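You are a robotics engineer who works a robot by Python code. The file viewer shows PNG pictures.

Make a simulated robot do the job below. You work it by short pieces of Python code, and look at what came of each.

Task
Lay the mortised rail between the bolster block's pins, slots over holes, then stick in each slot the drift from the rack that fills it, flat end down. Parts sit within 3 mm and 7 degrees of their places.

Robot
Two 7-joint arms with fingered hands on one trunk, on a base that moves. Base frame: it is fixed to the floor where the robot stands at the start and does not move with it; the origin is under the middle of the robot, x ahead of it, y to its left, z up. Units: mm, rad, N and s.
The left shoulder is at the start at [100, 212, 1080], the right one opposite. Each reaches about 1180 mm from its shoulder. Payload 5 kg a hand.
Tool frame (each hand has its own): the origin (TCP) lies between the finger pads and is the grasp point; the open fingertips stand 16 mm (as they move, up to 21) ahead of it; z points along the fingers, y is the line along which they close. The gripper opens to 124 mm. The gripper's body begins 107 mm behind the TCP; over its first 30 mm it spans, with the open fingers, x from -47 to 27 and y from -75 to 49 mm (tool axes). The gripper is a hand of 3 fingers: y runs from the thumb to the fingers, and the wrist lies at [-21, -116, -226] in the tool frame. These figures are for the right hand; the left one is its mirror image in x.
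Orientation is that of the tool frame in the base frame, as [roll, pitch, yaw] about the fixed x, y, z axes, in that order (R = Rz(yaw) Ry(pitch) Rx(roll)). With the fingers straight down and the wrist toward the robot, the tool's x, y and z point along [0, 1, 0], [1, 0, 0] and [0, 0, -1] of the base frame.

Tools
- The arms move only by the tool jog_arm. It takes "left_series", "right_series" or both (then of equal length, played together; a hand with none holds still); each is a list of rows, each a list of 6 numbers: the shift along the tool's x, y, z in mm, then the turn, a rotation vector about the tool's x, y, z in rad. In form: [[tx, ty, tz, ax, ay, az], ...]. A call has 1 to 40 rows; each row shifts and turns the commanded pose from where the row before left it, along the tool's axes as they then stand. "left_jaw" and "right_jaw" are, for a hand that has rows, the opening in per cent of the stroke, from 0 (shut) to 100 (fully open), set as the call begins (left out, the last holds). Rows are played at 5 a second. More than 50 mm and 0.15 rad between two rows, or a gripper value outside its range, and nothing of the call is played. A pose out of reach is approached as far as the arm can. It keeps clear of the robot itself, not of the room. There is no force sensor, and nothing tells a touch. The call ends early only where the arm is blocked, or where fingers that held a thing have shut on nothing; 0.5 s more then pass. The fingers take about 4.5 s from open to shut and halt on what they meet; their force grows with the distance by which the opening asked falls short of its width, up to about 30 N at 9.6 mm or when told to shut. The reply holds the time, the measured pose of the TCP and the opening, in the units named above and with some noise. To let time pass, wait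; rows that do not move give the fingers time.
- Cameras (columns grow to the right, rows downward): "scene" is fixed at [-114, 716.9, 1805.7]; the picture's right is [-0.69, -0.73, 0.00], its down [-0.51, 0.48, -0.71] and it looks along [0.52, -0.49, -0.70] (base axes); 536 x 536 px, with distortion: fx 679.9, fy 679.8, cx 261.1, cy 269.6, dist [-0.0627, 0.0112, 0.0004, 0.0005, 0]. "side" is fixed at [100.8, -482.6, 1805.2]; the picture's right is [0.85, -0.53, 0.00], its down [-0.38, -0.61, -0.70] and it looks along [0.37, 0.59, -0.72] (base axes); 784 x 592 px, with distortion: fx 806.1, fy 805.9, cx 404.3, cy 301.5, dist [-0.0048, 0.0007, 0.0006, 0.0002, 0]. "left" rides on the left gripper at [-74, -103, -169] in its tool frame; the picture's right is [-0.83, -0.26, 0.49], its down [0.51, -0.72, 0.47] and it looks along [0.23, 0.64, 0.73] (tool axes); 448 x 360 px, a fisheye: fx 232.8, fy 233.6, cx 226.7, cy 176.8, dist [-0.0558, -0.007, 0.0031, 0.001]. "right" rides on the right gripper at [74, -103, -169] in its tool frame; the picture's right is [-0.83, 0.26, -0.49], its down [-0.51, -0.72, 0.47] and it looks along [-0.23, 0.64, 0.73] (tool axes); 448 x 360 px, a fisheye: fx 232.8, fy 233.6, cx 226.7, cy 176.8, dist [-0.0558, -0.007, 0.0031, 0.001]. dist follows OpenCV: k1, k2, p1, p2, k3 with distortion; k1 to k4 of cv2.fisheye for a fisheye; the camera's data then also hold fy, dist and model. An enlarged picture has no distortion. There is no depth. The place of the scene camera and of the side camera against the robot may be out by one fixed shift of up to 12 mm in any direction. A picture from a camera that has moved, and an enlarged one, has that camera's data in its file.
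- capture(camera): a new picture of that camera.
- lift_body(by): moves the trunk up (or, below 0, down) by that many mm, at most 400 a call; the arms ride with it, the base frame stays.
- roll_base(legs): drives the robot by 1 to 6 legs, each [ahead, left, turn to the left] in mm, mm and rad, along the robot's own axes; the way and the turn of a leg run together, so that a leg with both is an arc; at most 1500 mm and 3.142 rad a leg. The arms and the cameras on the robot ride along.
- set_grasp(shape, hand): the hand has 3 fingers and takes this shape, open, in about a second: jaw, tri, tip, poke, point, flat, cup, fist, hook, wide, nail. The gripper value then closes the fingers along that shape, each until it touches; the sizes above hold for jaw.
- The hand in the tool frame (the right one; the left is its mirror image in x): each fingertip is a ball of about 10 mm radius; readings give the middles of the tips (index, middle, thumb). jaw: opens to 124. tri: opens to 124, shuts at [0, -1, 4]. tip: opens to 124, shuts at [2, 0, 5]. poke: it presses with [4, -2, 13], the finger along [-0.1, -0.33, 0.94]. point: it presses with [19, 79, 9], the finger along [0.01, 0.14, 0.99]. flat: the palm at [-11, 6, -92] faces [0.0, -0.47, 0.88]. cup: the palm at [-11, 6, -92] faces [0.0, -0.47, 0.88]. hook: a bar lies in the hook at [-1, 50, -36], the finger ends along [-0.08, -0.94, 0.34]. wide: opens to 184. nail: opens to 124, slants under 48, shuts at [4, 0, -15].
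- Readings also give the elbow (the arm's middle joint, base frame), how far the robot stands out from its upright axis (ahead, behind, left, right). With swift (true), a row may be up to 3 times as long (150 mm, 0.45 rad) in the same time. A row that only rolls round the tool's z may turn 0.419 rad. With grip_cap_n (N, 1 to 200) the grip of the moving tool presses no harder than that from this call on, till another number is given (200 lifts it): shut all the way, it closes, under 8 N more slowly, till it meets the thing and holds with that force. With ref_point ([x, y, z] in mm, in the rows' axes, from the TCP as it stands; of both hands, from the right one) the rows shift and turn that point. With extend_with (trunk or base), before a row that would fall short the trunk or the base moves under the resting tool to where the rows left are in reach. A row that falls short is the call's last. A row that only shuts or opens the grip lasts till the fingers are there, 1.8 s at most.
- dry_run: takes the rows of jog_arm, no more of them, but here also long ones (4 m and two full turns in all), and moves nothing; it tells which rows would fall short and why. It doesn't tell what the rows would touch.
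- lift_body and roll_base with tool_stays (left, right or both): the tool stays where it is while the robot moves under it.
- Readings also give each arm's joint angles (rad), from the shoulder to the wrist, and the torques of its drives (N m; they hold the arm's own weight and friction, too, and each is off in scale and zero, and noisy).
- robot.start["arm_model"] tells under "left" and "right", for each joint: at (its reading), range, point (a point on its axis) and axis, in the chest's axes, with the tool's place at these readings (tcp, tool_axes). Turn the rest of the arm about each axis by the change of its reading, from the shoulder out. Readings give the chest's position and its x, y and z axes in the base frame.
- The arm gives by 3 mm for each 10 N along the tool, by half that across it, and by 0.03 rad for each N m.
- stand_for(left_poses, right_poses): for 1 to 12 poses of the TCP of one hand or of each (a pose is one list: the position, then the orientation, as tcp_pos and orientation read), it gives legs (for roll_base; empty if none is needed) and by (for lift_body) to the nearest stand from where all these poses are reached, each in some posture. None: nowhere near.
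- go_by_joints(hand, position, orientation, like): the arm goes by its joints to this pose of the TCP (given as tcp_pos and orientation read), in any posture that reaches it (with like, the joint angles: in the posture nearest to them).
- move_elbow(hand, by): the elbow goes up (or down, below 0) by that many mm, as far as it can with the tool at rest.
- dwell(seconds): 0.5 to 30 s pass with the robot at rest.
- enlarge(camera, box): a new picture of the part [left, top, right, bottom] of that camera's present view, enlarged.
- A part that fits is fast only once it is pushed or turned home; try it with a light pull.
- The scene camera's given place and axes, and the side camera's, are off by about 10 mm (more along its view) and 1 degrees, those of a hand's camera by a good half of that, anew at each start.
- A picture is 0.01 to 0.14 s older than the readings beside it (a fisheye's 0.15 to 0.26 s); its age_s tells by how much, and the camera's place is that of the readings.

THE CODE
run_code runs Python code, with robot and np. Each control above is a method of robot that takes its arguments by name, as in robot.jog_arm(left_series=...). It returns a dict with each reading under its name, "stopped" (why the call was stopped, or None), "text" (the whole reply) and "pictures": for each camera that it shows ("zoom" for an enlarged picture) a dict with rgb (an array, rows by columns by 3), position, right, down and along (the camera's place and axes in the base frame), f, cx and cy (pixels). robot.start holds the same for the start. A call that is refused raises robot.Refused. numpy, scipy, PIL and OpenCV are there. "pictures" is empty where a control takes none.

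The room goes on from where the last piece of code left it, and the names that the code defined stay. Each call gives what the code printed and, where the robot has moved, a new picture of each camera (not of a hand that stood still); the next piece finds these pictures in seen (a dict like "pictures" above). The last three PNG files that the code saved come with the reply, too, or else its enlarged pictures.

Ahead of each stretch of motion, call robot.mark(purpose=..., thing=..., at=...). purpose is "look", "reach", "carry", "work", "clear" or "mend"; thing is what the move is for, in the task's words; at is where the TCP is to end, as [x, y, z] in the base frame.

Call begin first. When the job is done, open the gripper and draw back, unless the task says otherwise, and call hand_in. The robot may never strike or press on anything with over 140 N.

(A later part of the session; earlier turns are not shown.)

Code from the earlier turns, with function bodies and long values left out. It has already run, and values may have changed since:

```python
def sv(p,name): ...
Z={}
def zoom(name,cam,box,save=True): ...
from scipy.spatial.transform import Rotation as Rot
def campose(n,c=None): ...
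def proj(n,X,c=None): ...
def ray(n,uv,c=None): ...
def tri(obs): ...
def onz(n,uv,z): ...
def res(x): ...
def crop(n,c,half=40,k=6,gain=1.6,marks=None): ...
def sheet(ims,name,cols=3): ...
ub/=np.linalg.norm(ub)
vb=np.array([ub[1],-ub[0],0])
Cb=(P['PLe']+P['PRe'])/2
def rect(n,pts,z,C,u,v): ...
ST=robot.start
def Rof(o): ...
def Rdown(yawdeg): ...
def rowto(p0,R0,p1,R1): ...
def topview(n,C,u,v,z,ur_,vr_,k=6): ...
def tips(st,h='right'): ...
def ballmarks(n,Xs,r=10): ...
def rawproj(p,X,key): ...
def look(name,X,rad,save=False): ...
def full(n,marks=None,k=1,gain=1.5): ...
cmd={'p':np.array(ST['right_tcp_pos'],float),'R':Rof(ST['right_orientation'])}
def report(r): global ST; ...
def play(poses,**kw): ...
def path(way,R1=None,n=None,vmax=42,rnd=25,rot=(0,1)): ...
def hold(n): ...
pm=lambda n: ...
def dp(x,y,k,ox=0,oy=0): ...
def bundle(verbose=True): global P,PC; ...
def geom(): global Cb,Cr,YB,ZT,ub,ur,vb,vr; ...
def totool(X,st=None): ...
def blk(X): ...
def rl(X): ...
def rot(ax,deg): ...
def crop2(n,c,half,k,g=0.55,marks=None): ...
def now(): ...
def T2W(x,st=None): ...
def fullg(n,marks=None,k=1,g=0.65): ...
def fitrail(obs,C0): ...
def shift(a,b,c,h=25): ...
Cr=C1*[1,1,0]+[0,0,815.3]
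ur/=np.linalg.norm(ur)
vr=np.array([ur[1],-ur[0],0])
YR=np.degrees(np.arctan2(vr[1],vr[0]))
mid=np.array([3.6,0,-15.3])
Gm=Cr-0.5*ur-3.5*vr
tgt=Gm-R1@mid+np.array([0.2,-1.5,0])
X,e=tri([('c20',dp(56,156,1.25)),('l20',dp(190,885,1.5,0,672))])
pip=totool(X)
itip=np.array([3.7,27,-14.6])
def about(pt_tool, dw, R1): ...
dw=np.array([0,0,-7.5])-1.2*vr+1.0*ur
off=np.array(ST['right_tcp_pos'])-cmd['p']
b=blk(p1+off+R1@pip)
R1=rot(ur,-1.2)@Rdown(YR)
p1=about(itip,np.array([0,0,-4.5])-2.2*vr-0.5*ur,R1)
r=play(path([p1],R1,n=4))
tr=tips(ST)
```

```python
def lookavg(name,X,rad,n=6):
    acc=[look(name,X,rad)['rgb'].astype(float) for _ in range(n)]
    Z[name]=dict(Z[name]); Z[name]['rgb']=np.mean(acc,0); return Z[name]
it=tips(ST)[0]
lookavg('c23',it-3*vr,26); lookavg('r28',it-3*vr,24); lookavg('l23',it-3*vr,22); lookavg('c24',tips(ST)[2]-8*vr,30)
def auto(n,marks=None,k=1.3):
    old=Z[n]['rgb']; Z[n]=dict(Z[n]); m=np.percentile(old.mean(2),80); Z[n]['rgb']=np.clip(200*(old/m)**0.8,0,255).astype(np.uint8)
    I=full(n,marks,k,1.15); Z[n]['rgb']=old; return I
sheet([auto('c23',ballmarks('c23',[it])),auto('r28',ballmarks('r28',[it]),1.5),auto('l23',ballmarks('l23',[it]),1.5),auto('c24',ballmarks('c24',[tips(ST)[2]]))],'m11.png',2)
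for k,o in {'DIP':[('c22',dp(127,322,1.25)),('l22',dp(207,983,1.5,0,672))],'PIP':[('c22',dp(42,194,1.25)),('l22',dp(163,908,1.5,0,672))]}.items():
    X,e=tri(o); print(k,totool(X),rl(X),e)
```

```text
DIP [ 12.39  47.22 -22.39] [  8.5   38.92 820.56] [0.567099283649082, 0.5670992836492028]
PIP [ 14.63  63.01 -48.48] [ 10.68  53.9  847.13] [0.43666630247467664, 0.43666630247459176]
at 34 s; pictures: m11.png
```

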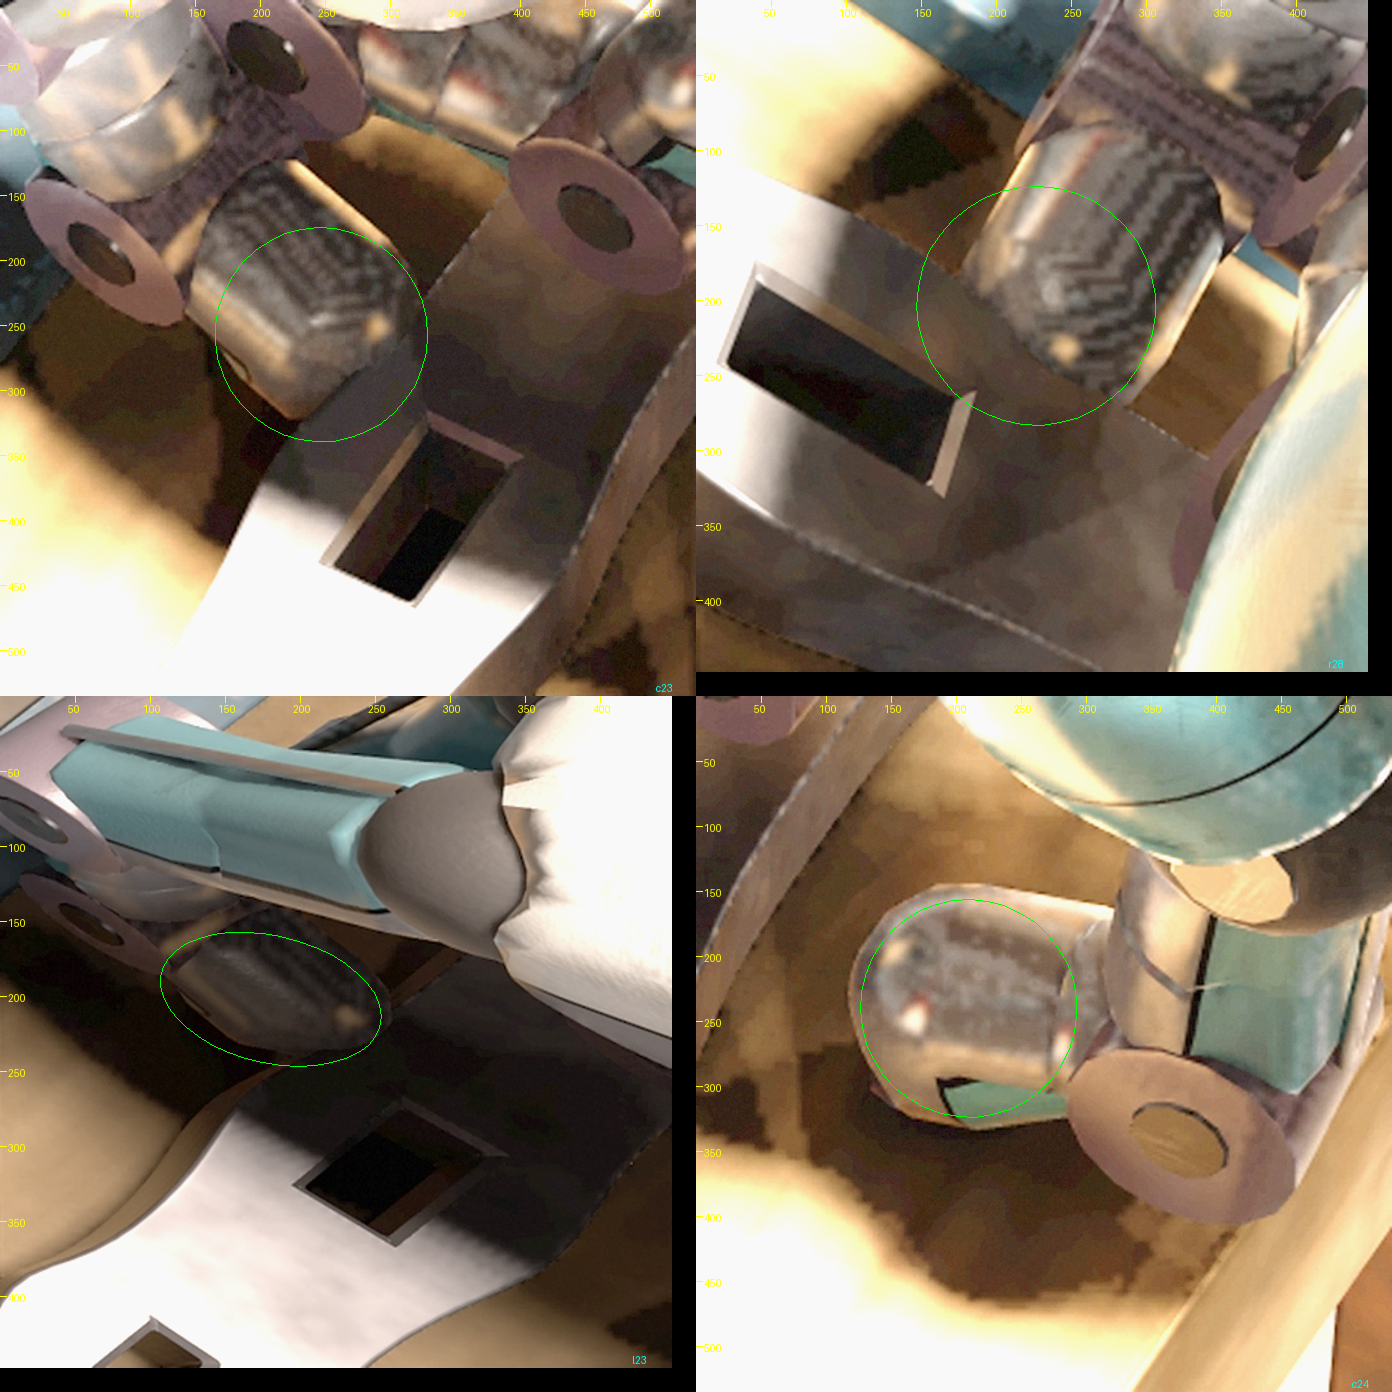

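```python
p1=cmd['p']+[0,0,-1.8]
r=play([(p1,cmd['R'])]*5,right_jaw=0,grip_cap_n=16)
print([rl(t) for t in tips(ST)])
tr=tips(ST); ST15=ST
def views(tag,X=None):
    tr=tips(ST); m=(tr[0]+tr[2])/2
    look('c'+tag+'a',m,42); look('r'+tag+'a',m,38); look('c'+tag+'b',m+55*ur,62); zoom('r'+tag+'b','right',[110,130,240,260],False); look('s'+tag+'b',m-80*ur,40)
    sheet([auto('c'+tag+'a',None,1.25),auto('r'+tag+'a',None,1.5),fullg('c'+tag+'b',None,1.25,.8),fullg('r'+tag+'b',None,1.5,.8)],'v'+tag+'.png',2)
views('30')
```

```text
t 35.7 stopped None pos [398.9, 163.1, 794.6] cmd [400.8  161.73 793.16] ori [3.111, -0.003, 1.839] dR [ 0.31 -0.49  0.09]
 gap 33.5 [[3.9, 28.2, -15.1], [-12.9, -5.7, -57.8], [3.1, -22.7, -16.8]] tq [30.98, 3.63, 14.19, -0.73, -0.94, -1.01, 0.21]
 q [2.402, 0.04, -1.861, 2.459, 0.916, -1.637, 2.215] elbow [570.9, -198.6, 1160.3] chest [83.7, -0.6, 1091.2] L [520.2, 457.0, 1060.4] [-0.8, 2.2, 0.001]
[array([  0.62,  19.38, 810.57]), array([-16.36, -15.78, 852.16]), array([ -0.26, -31.55, 810.71])]
at 36 s; pictures: scene, side, v30.png
```

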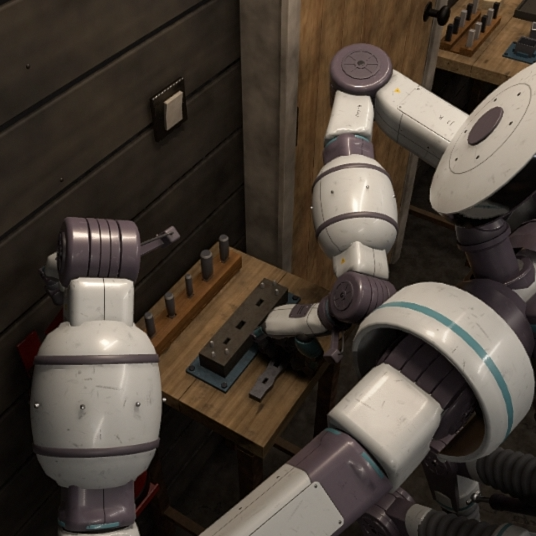

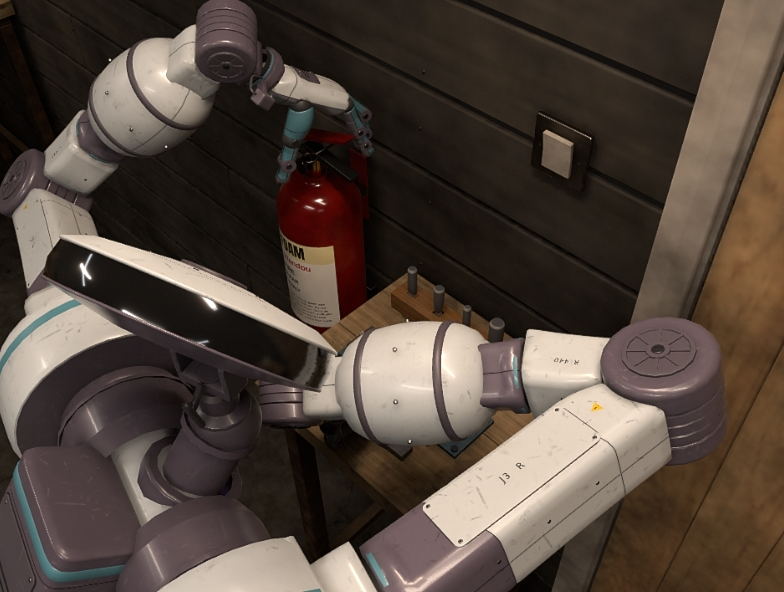

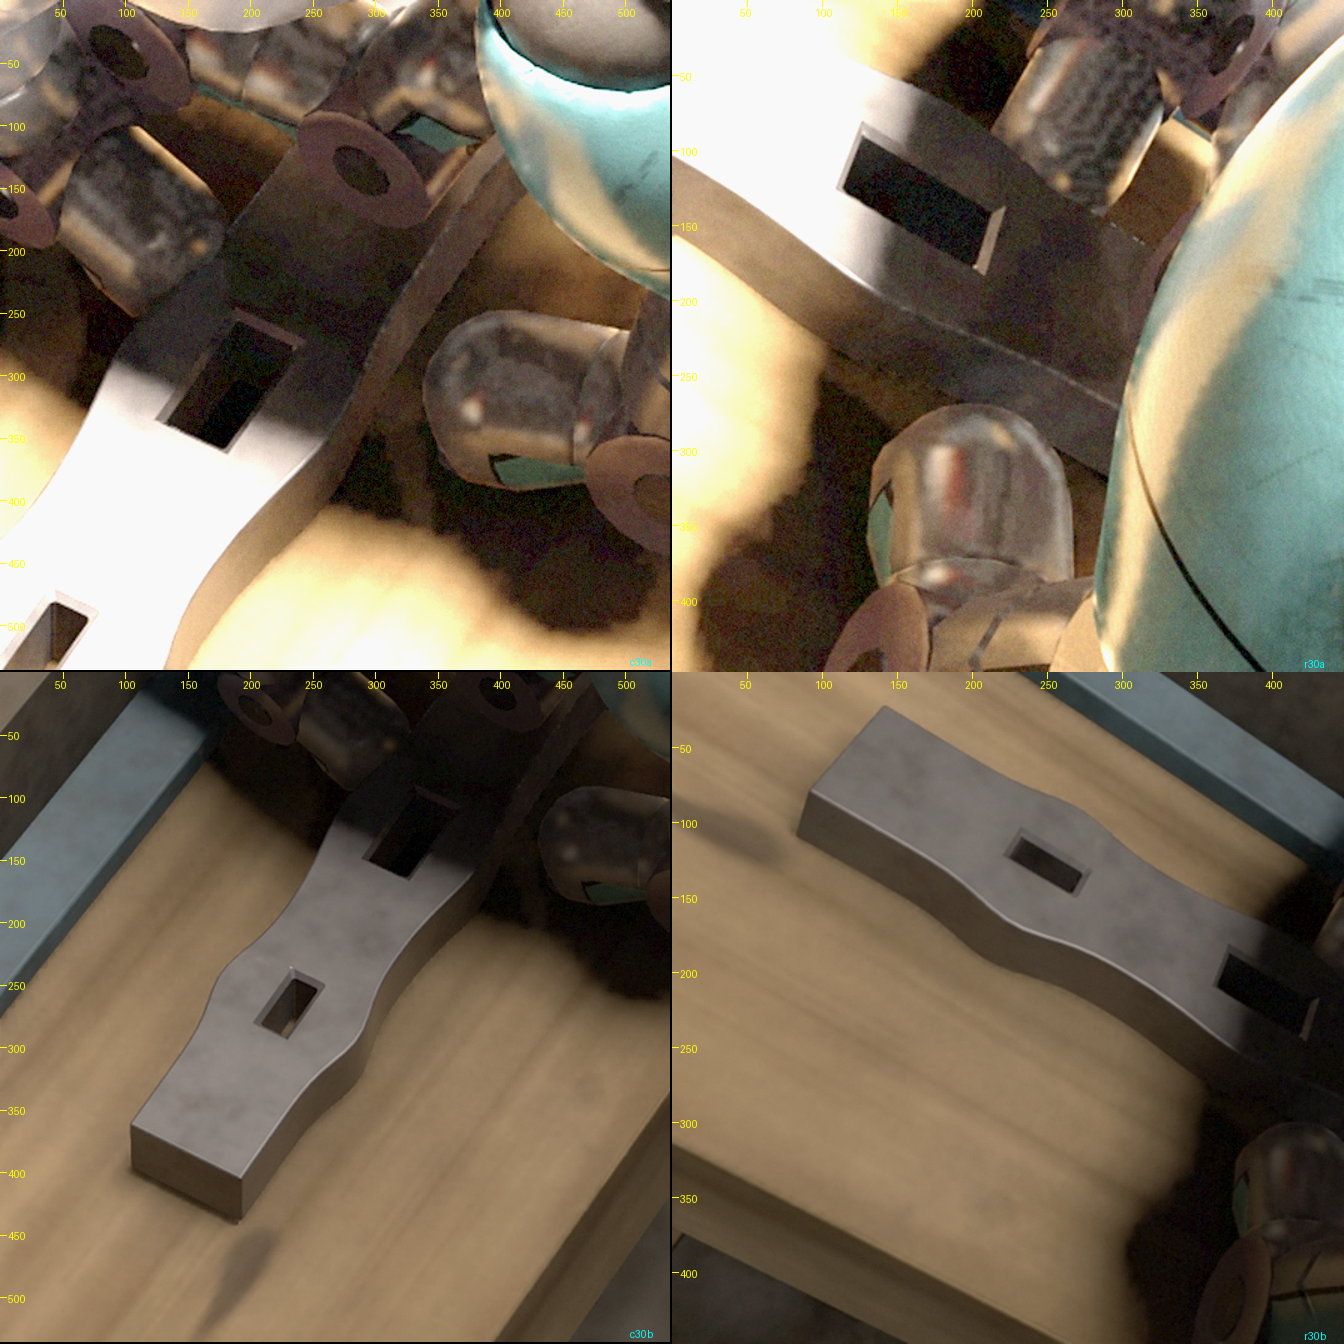

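```python
p1=cmd['p']+[0,0,-1.5]
r=play([(p1,cmd['R'])]*7)
print([rl(t) for t in tips(ST)])
ST16=ST
views('31')
```

```text
t 37.2 stopped None pos [398.9, 163.8, 792.8] cmd [400.8  161.73 791.66] ori [3.117, -0.003, 1.838] dR [ 0.22 -0.16  0.04]
 gap 23.6 [[5.1, 21.5, -15.8], [-12.6, -3.1, -71.6], [2.8, -17.3, -18.3]] tq [29.75, 3.04, 13.2, 0.93, -0.32, -0.49, 0.08]
 q [2.398, 0.044, -1.862, 2.456, 0.918, -1.632, 2.21] elbow [574.0, -196.9, 1159.4] chest [84.0, -0.5, 1091.2] L [520.5, 457.1, 1060.2] [-0.8, 2.2, 0.001]
[array([  2.47,  12.95, 809.14]), array([-15.42, -13.01, 864.26]), array([  0.14, -25.9 , 810.68])]
at 37 s; pictures: scene, right, side, v31.png
```

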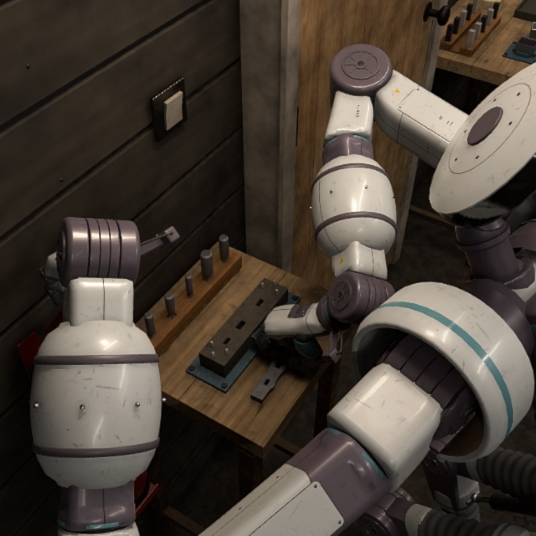

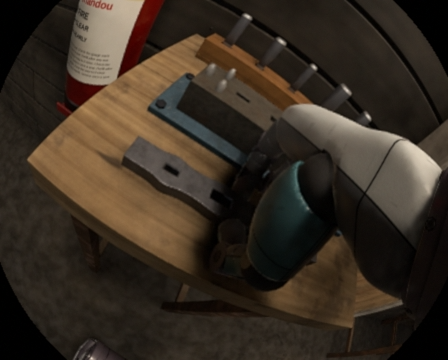

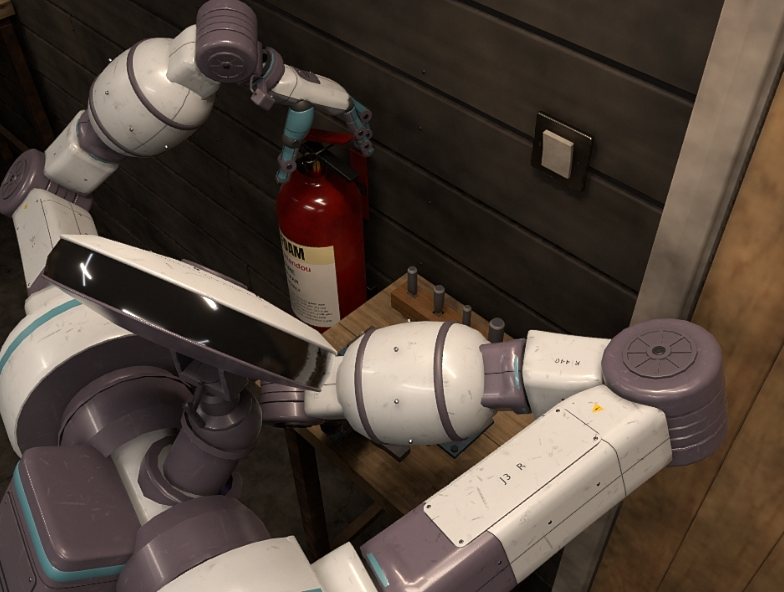

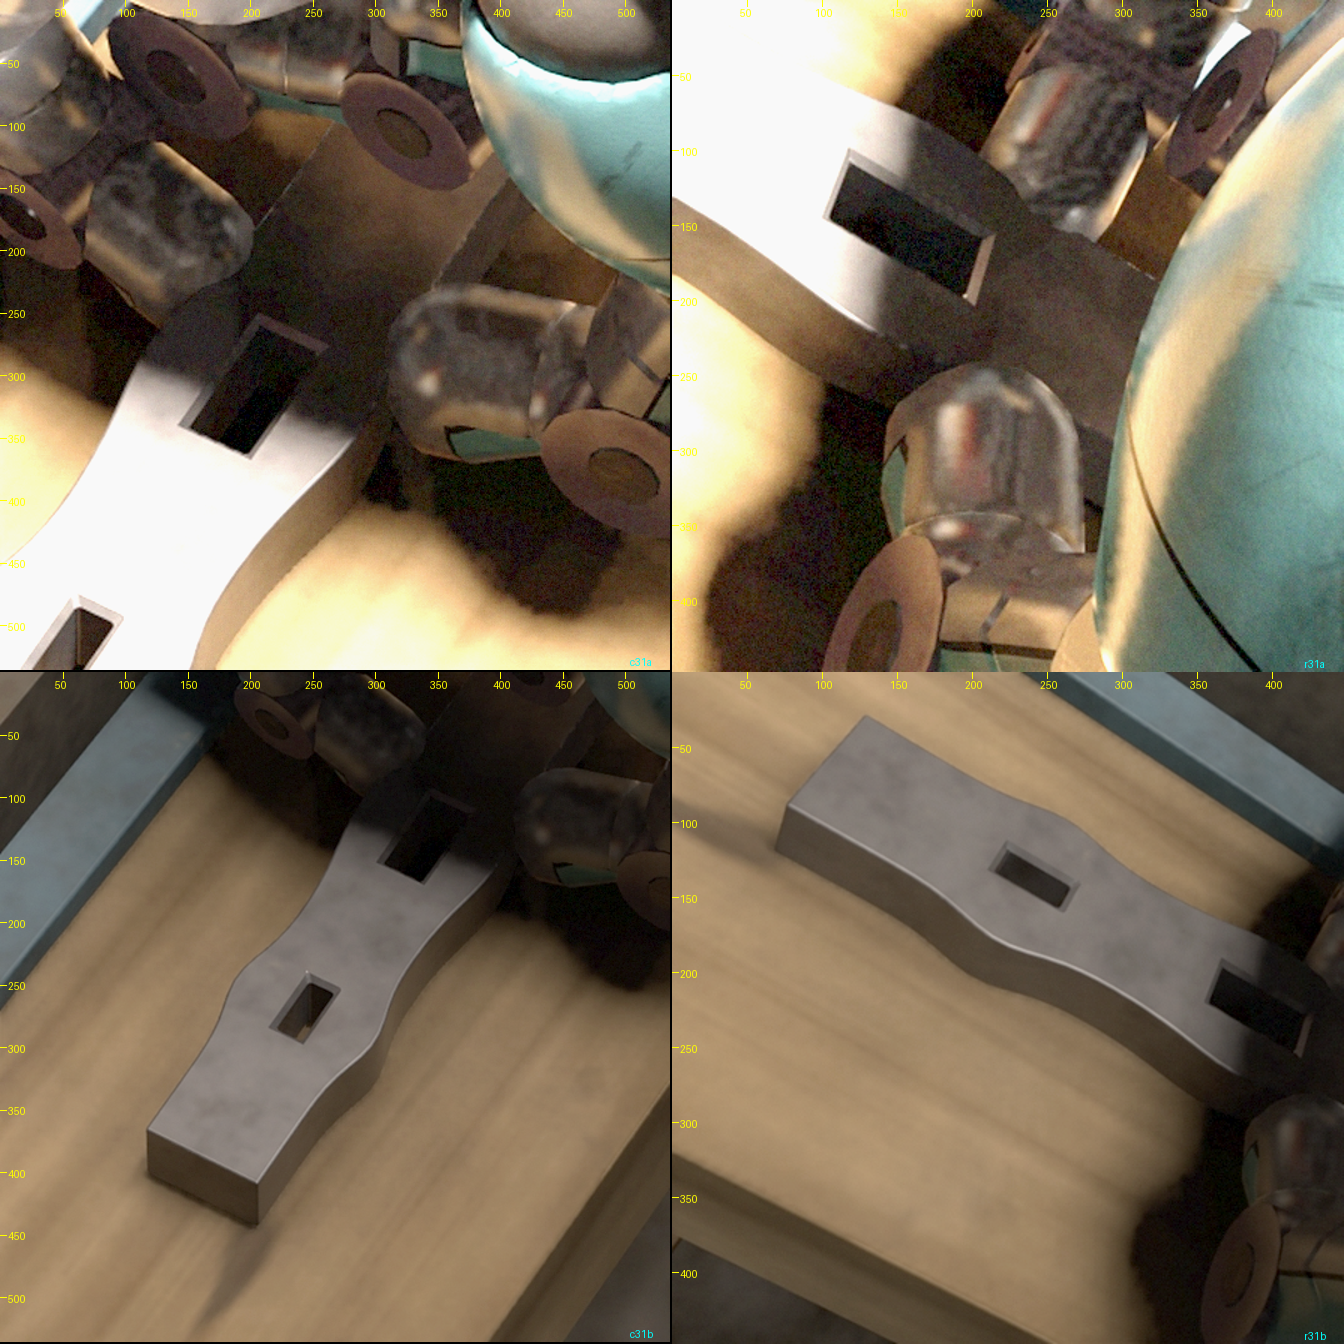

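```python
dest=np.array(ST['right_tcp_pos'])+(Cb-Cr+6*vr)*[1,1,0]+[0,0,44.8]
robot.mark(purpose='carry',thing='mortised rail',at=[float(a) for a in dest])
r=play(hold(1)+path([cmd['p']+[0,0,10]],n=4))
ST17=ST
views('32'); sheet([fullg('s31b',None,1),fullg('s32b',None,1)],'w32.png',2)
for k,c in {'Ln':dp(787,806,1.5,672,672),'1':dp(1033,876,1.5,672,672),'2':dp(1255,1005,1.5,672,672)}.items(): print(k,shift('r31b','r32b',c,35))
```

```text
t 38.7 stopped None pos [400.8, 163.2, 801.5] cmd [400.8  161.73 801.66] ori [3.12, 0.0, 1.84] dR [ 0.01 -0.04  0.15]
 gap 21.2 [[5.0, 22.0, -14.5], [-11.9, -1.5, -71.6], [2.3, -17.6, -16.6]] tq [33.76, 4.55, 17.66, -0.11, -1.66, -1.31, 0.32]
 q [2.407, 0.045, -1.852, 2.457, 0.934, -1.63, 2.206] elbow [573.7, -199.4, 1168.8] chest [83.7, 0.1, 1094.0] L [520.8, 457.3, 1060.1] [-0.8, 2.2, 0.001]
Ln (array([-6.9 ,  9.16], dtype=float32), 0.978394627571106)
1 (array([-4.99,  6.9 ], dtype=float32), 0.9959549903869629)
2 (array([-4.03,  4.77], dtype=float32), 0.9944396615028381)
at 39 s; pictures: scene, right, side, v32.png, w32.png
```

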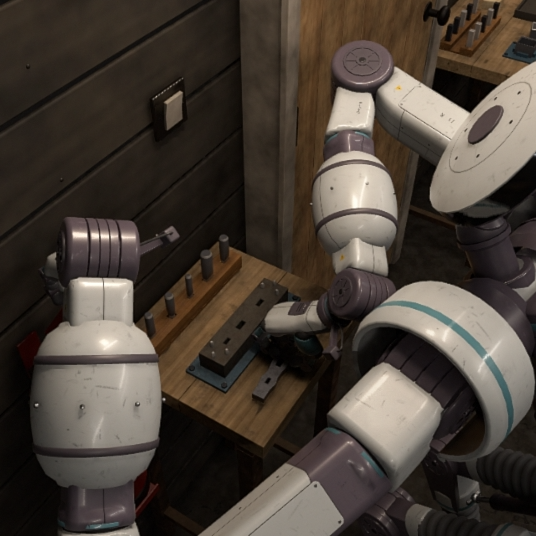

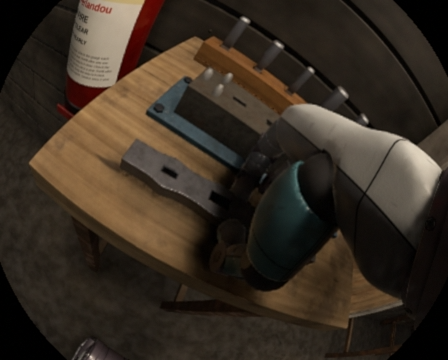

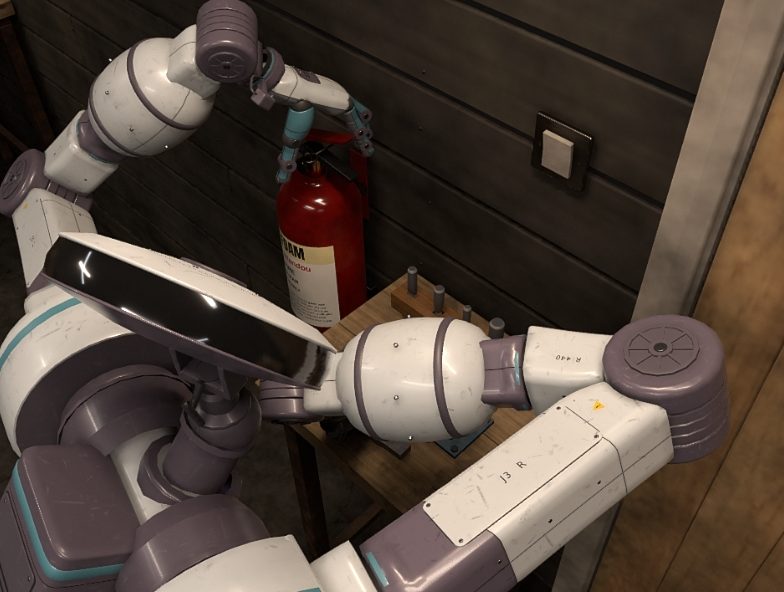

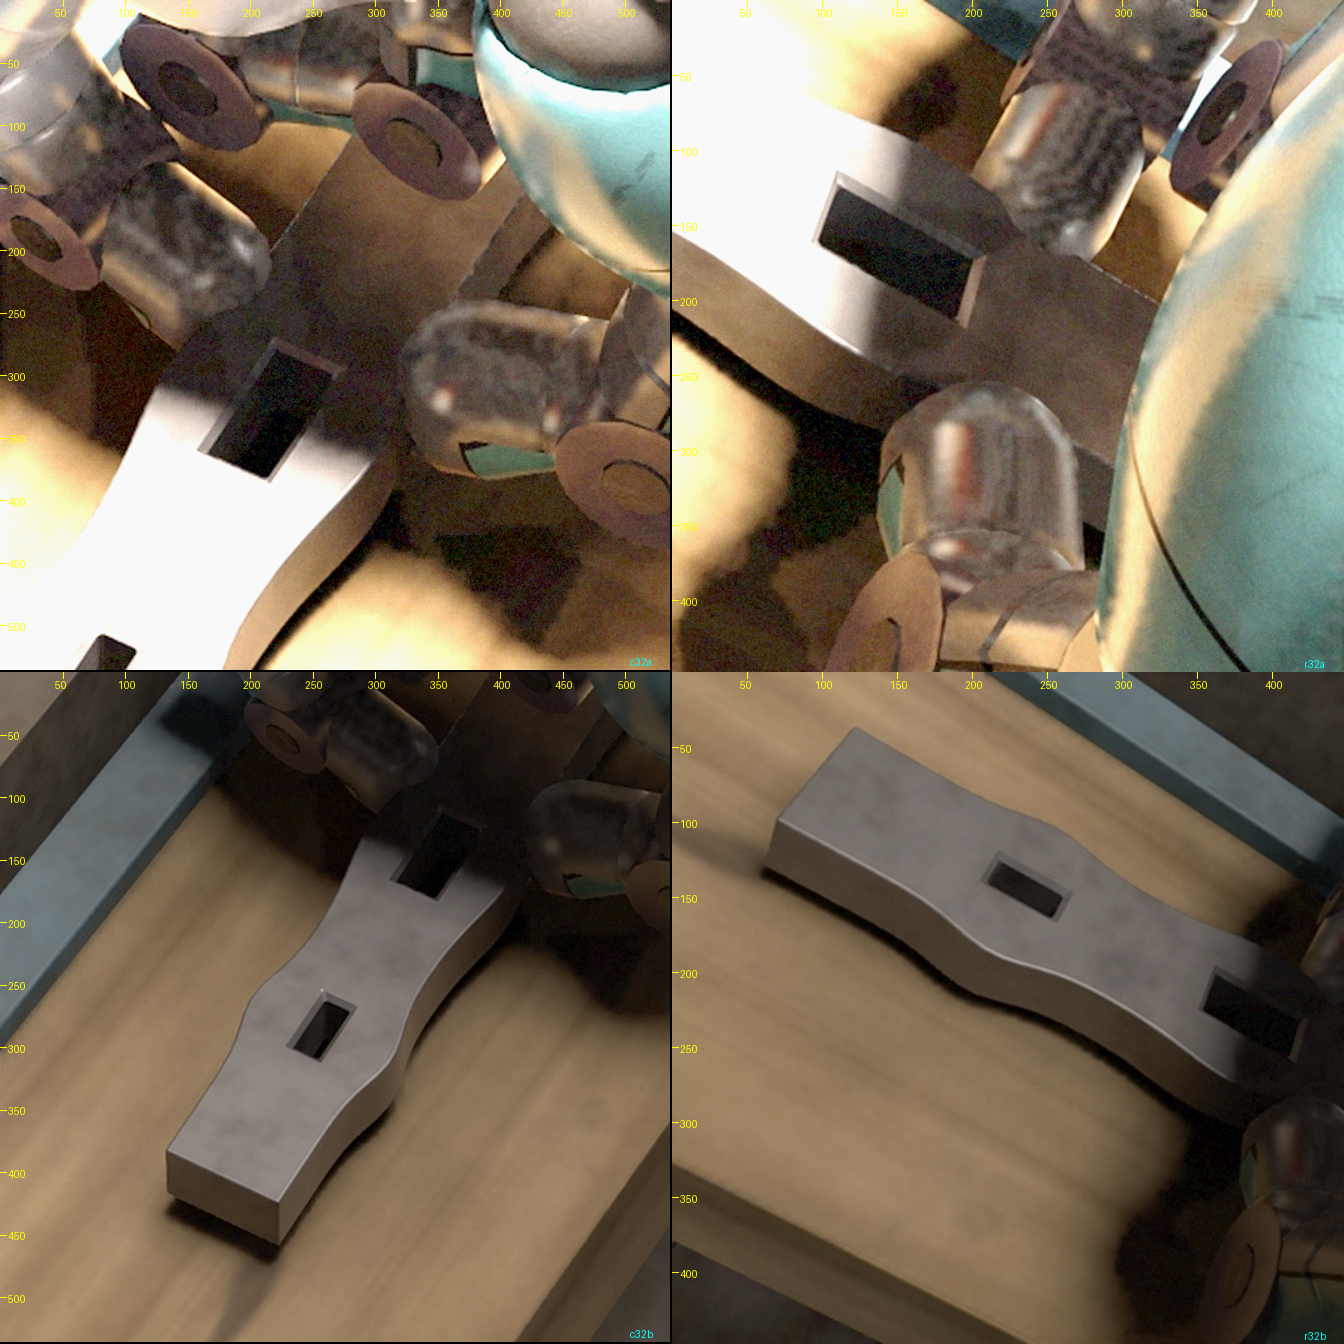

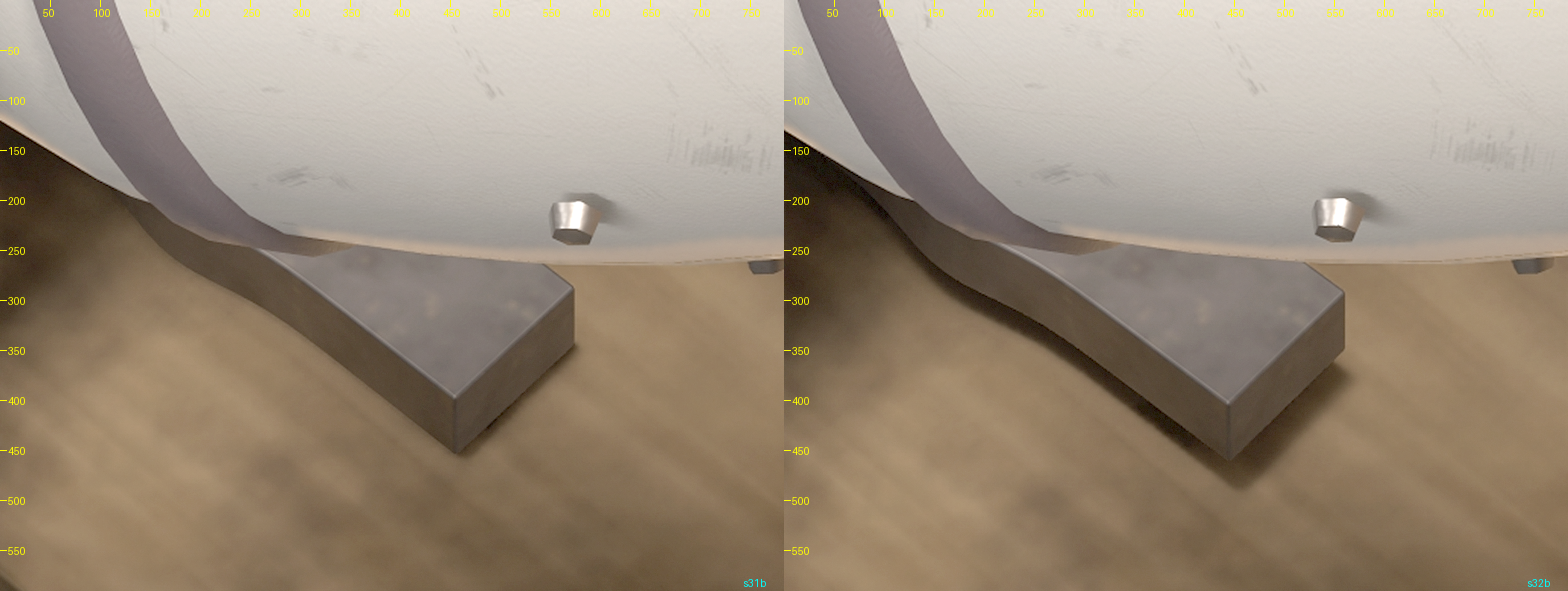

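```python
r=play(path([cmd['p']+[0,0,5]],n=2))
ST18=ST
views('33')
for k,c in {'Ln':dp(777,820,1.5,672,672),'1':dp(1026,887,1.5,672,672),'2':dp(1250,1012,1.5,672,672)}.items(): print(k,shift('r32b','r33b',c,35))
print(Z['r33b']['f'])
```

```text
t 39.5 stopped None pos [400.9, 162.6, 807.4] cmd [400.8  161.73 806.66] ori [3.12, 0.0, 1.84] dR [ 0.01 -0.04  0.15]
 gap 21.2 [[5.0, 22.0, -14.5], [-11.9, -1.5, -71.6], [2.3, -17.6, -16.6]] tq [33.52, 4.4, 17.79, -0.44, -1.48, -1.19, 0.28]
 q [2.414, 0.051, -1.838, 2.459, 0.948, -1.632, 2.199] elbow [572.6, -202.7, 1168.6] chest [83.6, 0.1, 1094.0] L [520.7, 457.2, 1060.1] [-0.8, 2.2, 0.001]
Ln (array([0.04, 0.43], dtype=float32), 0.9242717027664185)
1 (array([-0.16,  0.12], dtype=float32), 0.9978280663490295)
2 (array([-0.13,  0.07], dtype=float32), 0.996391236782074)
684.9
at 39 s; pictures: scene, right, side, v33.png
```

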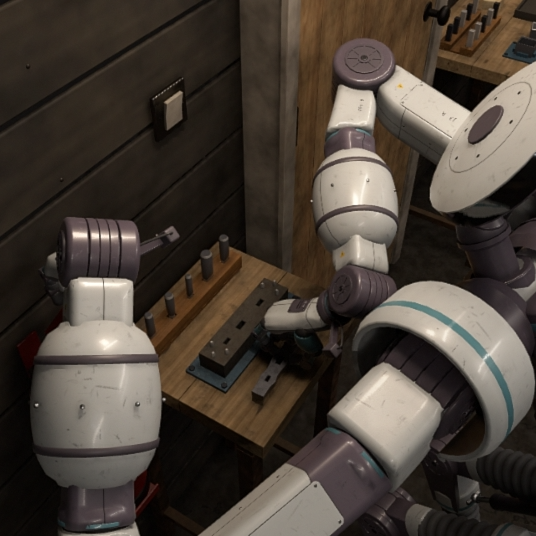

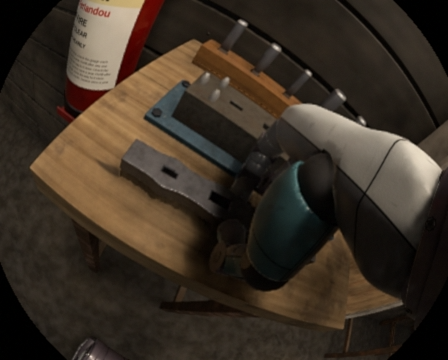

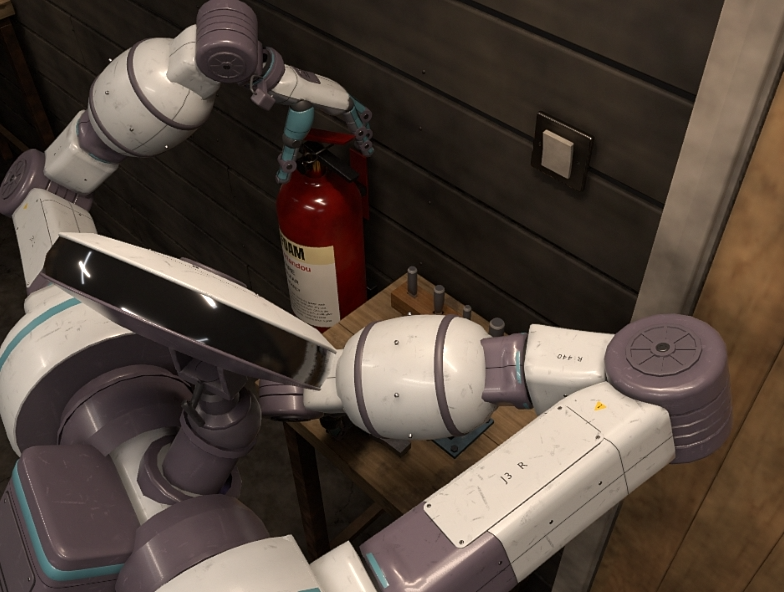

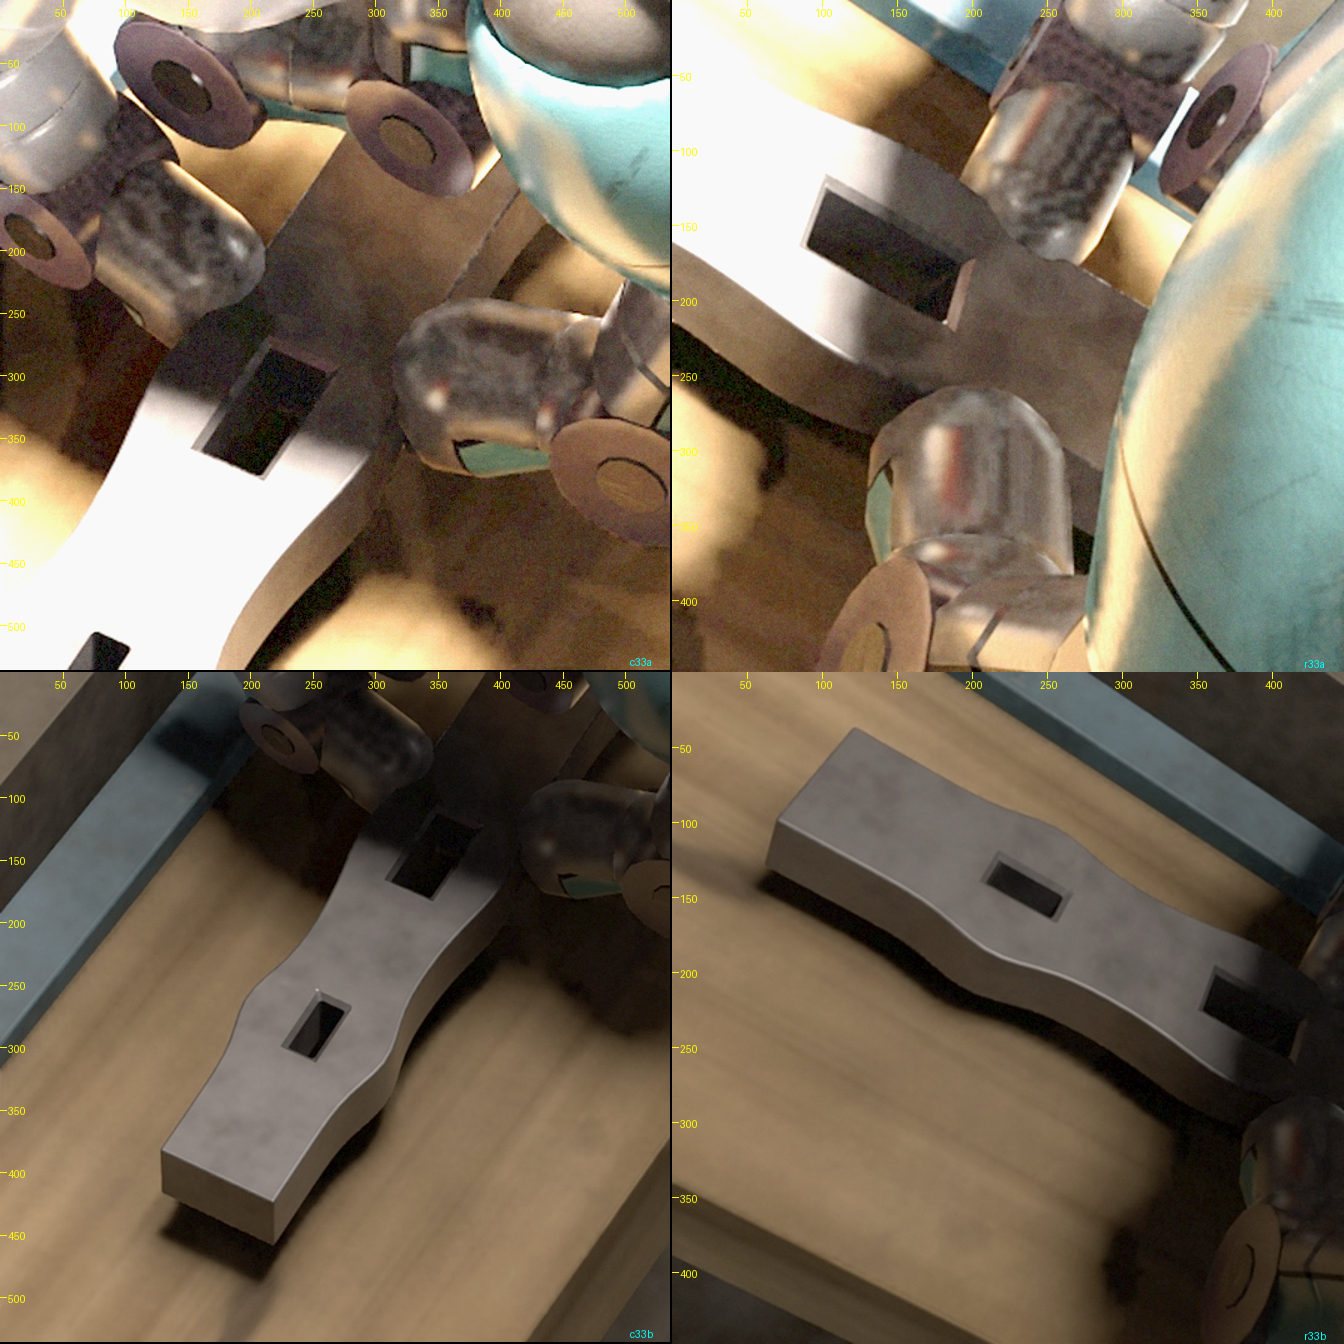

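```python
sheet([fullg('s33b',None,1),crop2('c33b',(175,410),60,5,.8)],'w33.png',2)
```

```text
at 39 s; pictures: w33.png
```

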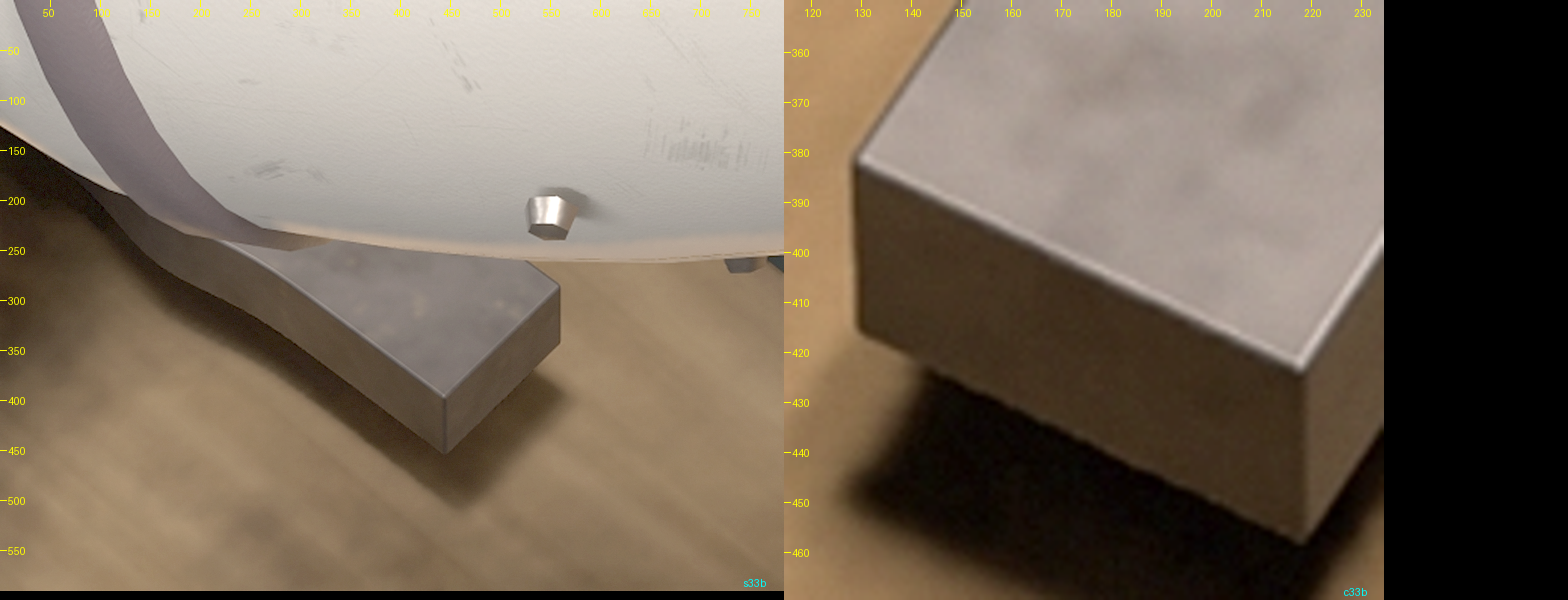

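```python
obs=[('c33b','Lf',(128.5,381)),('c33b','Ln',(218,424)),('c33b','Lnb',(218,458.5)),('c33b','Lfb',(129,416)),('c33b','2Lf',dp(391,881,1.25,0,672)),('c33b','2Ln',dp(432,900,1.25,0,672)),
('s33b','Rf',(560.5,286)),('s33b','Rn',(444,397)),('s33b','Rnb',(445,455)),('s33b','Rfb',(560,343))]
C1,Rr1=fitrail(obs,Cr)
C2,Rr2=fitrail(obs+[('r33b','Lf',dp(854,728,1.5,672,672)),('r33b','Ln',dp(777,820,1.5,672,672)),('r33b','2Lf',dp(1215,966,1.5,672,672)),('r33b','2Ln',dp(1198,1011,1.5,672,672))],Cr)
print([(Rr1.T@(t-C1)) for t in tips(ST)])
Rb=np.array([vb,ub,[0,0,1]]).T
def objmove(C,R,Ct,Rt):
    D=Rt@R.T; pm_=np.array(ST['right_tcp_pos'])
    return cmd['p']+(Ct+D@(pm_-C))-pm_, D@cmd['R']
p1,R1=objmove(C1,Rr1,np.array([Cb[0],Cb[1],878.5]),Rb)
print(p1,np.degrees(Rot.from_matrix(R1@cmd['R'].T).as_rotvec()))
```

```text
rail C [401.73 167.4  826.94] yaw,pitch(left up),roll [16.2  -1.01  0.17] rms 1.52 max 3.9
rail C [401.36 167.61 826.52] yaw,pitch(left up),roll [16.49 -0.82 -0.74] rms 3.1 max 6.6
[array([19.63,  0.41, -4.51]), array([ -5.49, -17.15,  51.7 ]), array([-20.05,  -1.78,  -3.42])]
[498.85 167.68 858.14] [ 1.02  0.1  -2.49]
at 39 s; pictures: none, as the robot has not moved
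```

```python
r=play(path([[cmd['p'][0],cmd['p'][1],867],p1+[0,0,8]-14*vb,p1],R1,n=14,rnd=26,rot=(0.2,0.9)))
ST19=ST
def bviews(tag,z):
    look('c'+tag+'L',Cb*[1,1,0]+[0,0,z]+78*ub,42); look('c'+tag+'R',Cb*[1,1,0]+[0,0,z]-80*ub,45); look('s'+tag+'R',Cb*[1,1,0]+[0,0,z]-80*ub,40); look('l'+tag+'L',Cb*[1,1,0]+[0,0,z]+80*ub,32); zoom('r'+tag+'b','right',[110,130,240,260],False); look('r'+tag+'R',Cb*[1,1,0]+[0,0,z]-85*ub,35)
    sheet([fullg('c'+tag+'L',None,1.25,.8),fullg('c'+tag+'R',None,1.25,.7),fullg('l'+tag+'L',None,1.5,1),fullg('r'+tag+'b',None,1.5,.8)],'v'+tag+'.png',2)
    sheet([fullg('s'+tag+'R',None,1,.7),fullg('r'+tag+'R',None,1.3,.6)],'w'+tag+'.png',2)
bviews('34',866)
for k,c in {'1':dp(1026,887,1.5,672,672),'2':dp(1250,1012,1.5,672,672)}.items(): print(k,shift('r33b','r34b',c,35))
```

```text
t 42.7 stopped None pos [499.2, 168.3, 858.5] cmd [498.85 167.68 858.14] ori [3.117, -0.018, 1.793] dR [ 0.03 -0.05 -0.05]
 gap 20.8 [[5.0, 22.0, -14.5], [-11.9, -1.5, -71.6], [2.3, -17.6, -16.6]] tq [36.5, 3.14, 19.48, -2.88, -1.79, -0.85, 0.36]
 q [2.473, 0.201, -1.761, 2.318, 1.026, -1.513, 1.972] elbow [562.3, -273.8, 1195.7] chest [84.3, 0.2, 1090.4] L [520.9, 457.2, 1060.1] [-0.8, 2.2, 0.001]
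1 (array([-0.33,  1.  ], dtype=float32), 0.9196869730949402)
2 (array([-0.46,  1.42], dtype=float32), 0.8254748582839966)
at 43 s; pictures: scene, right, side, v34.png, w34.png
```

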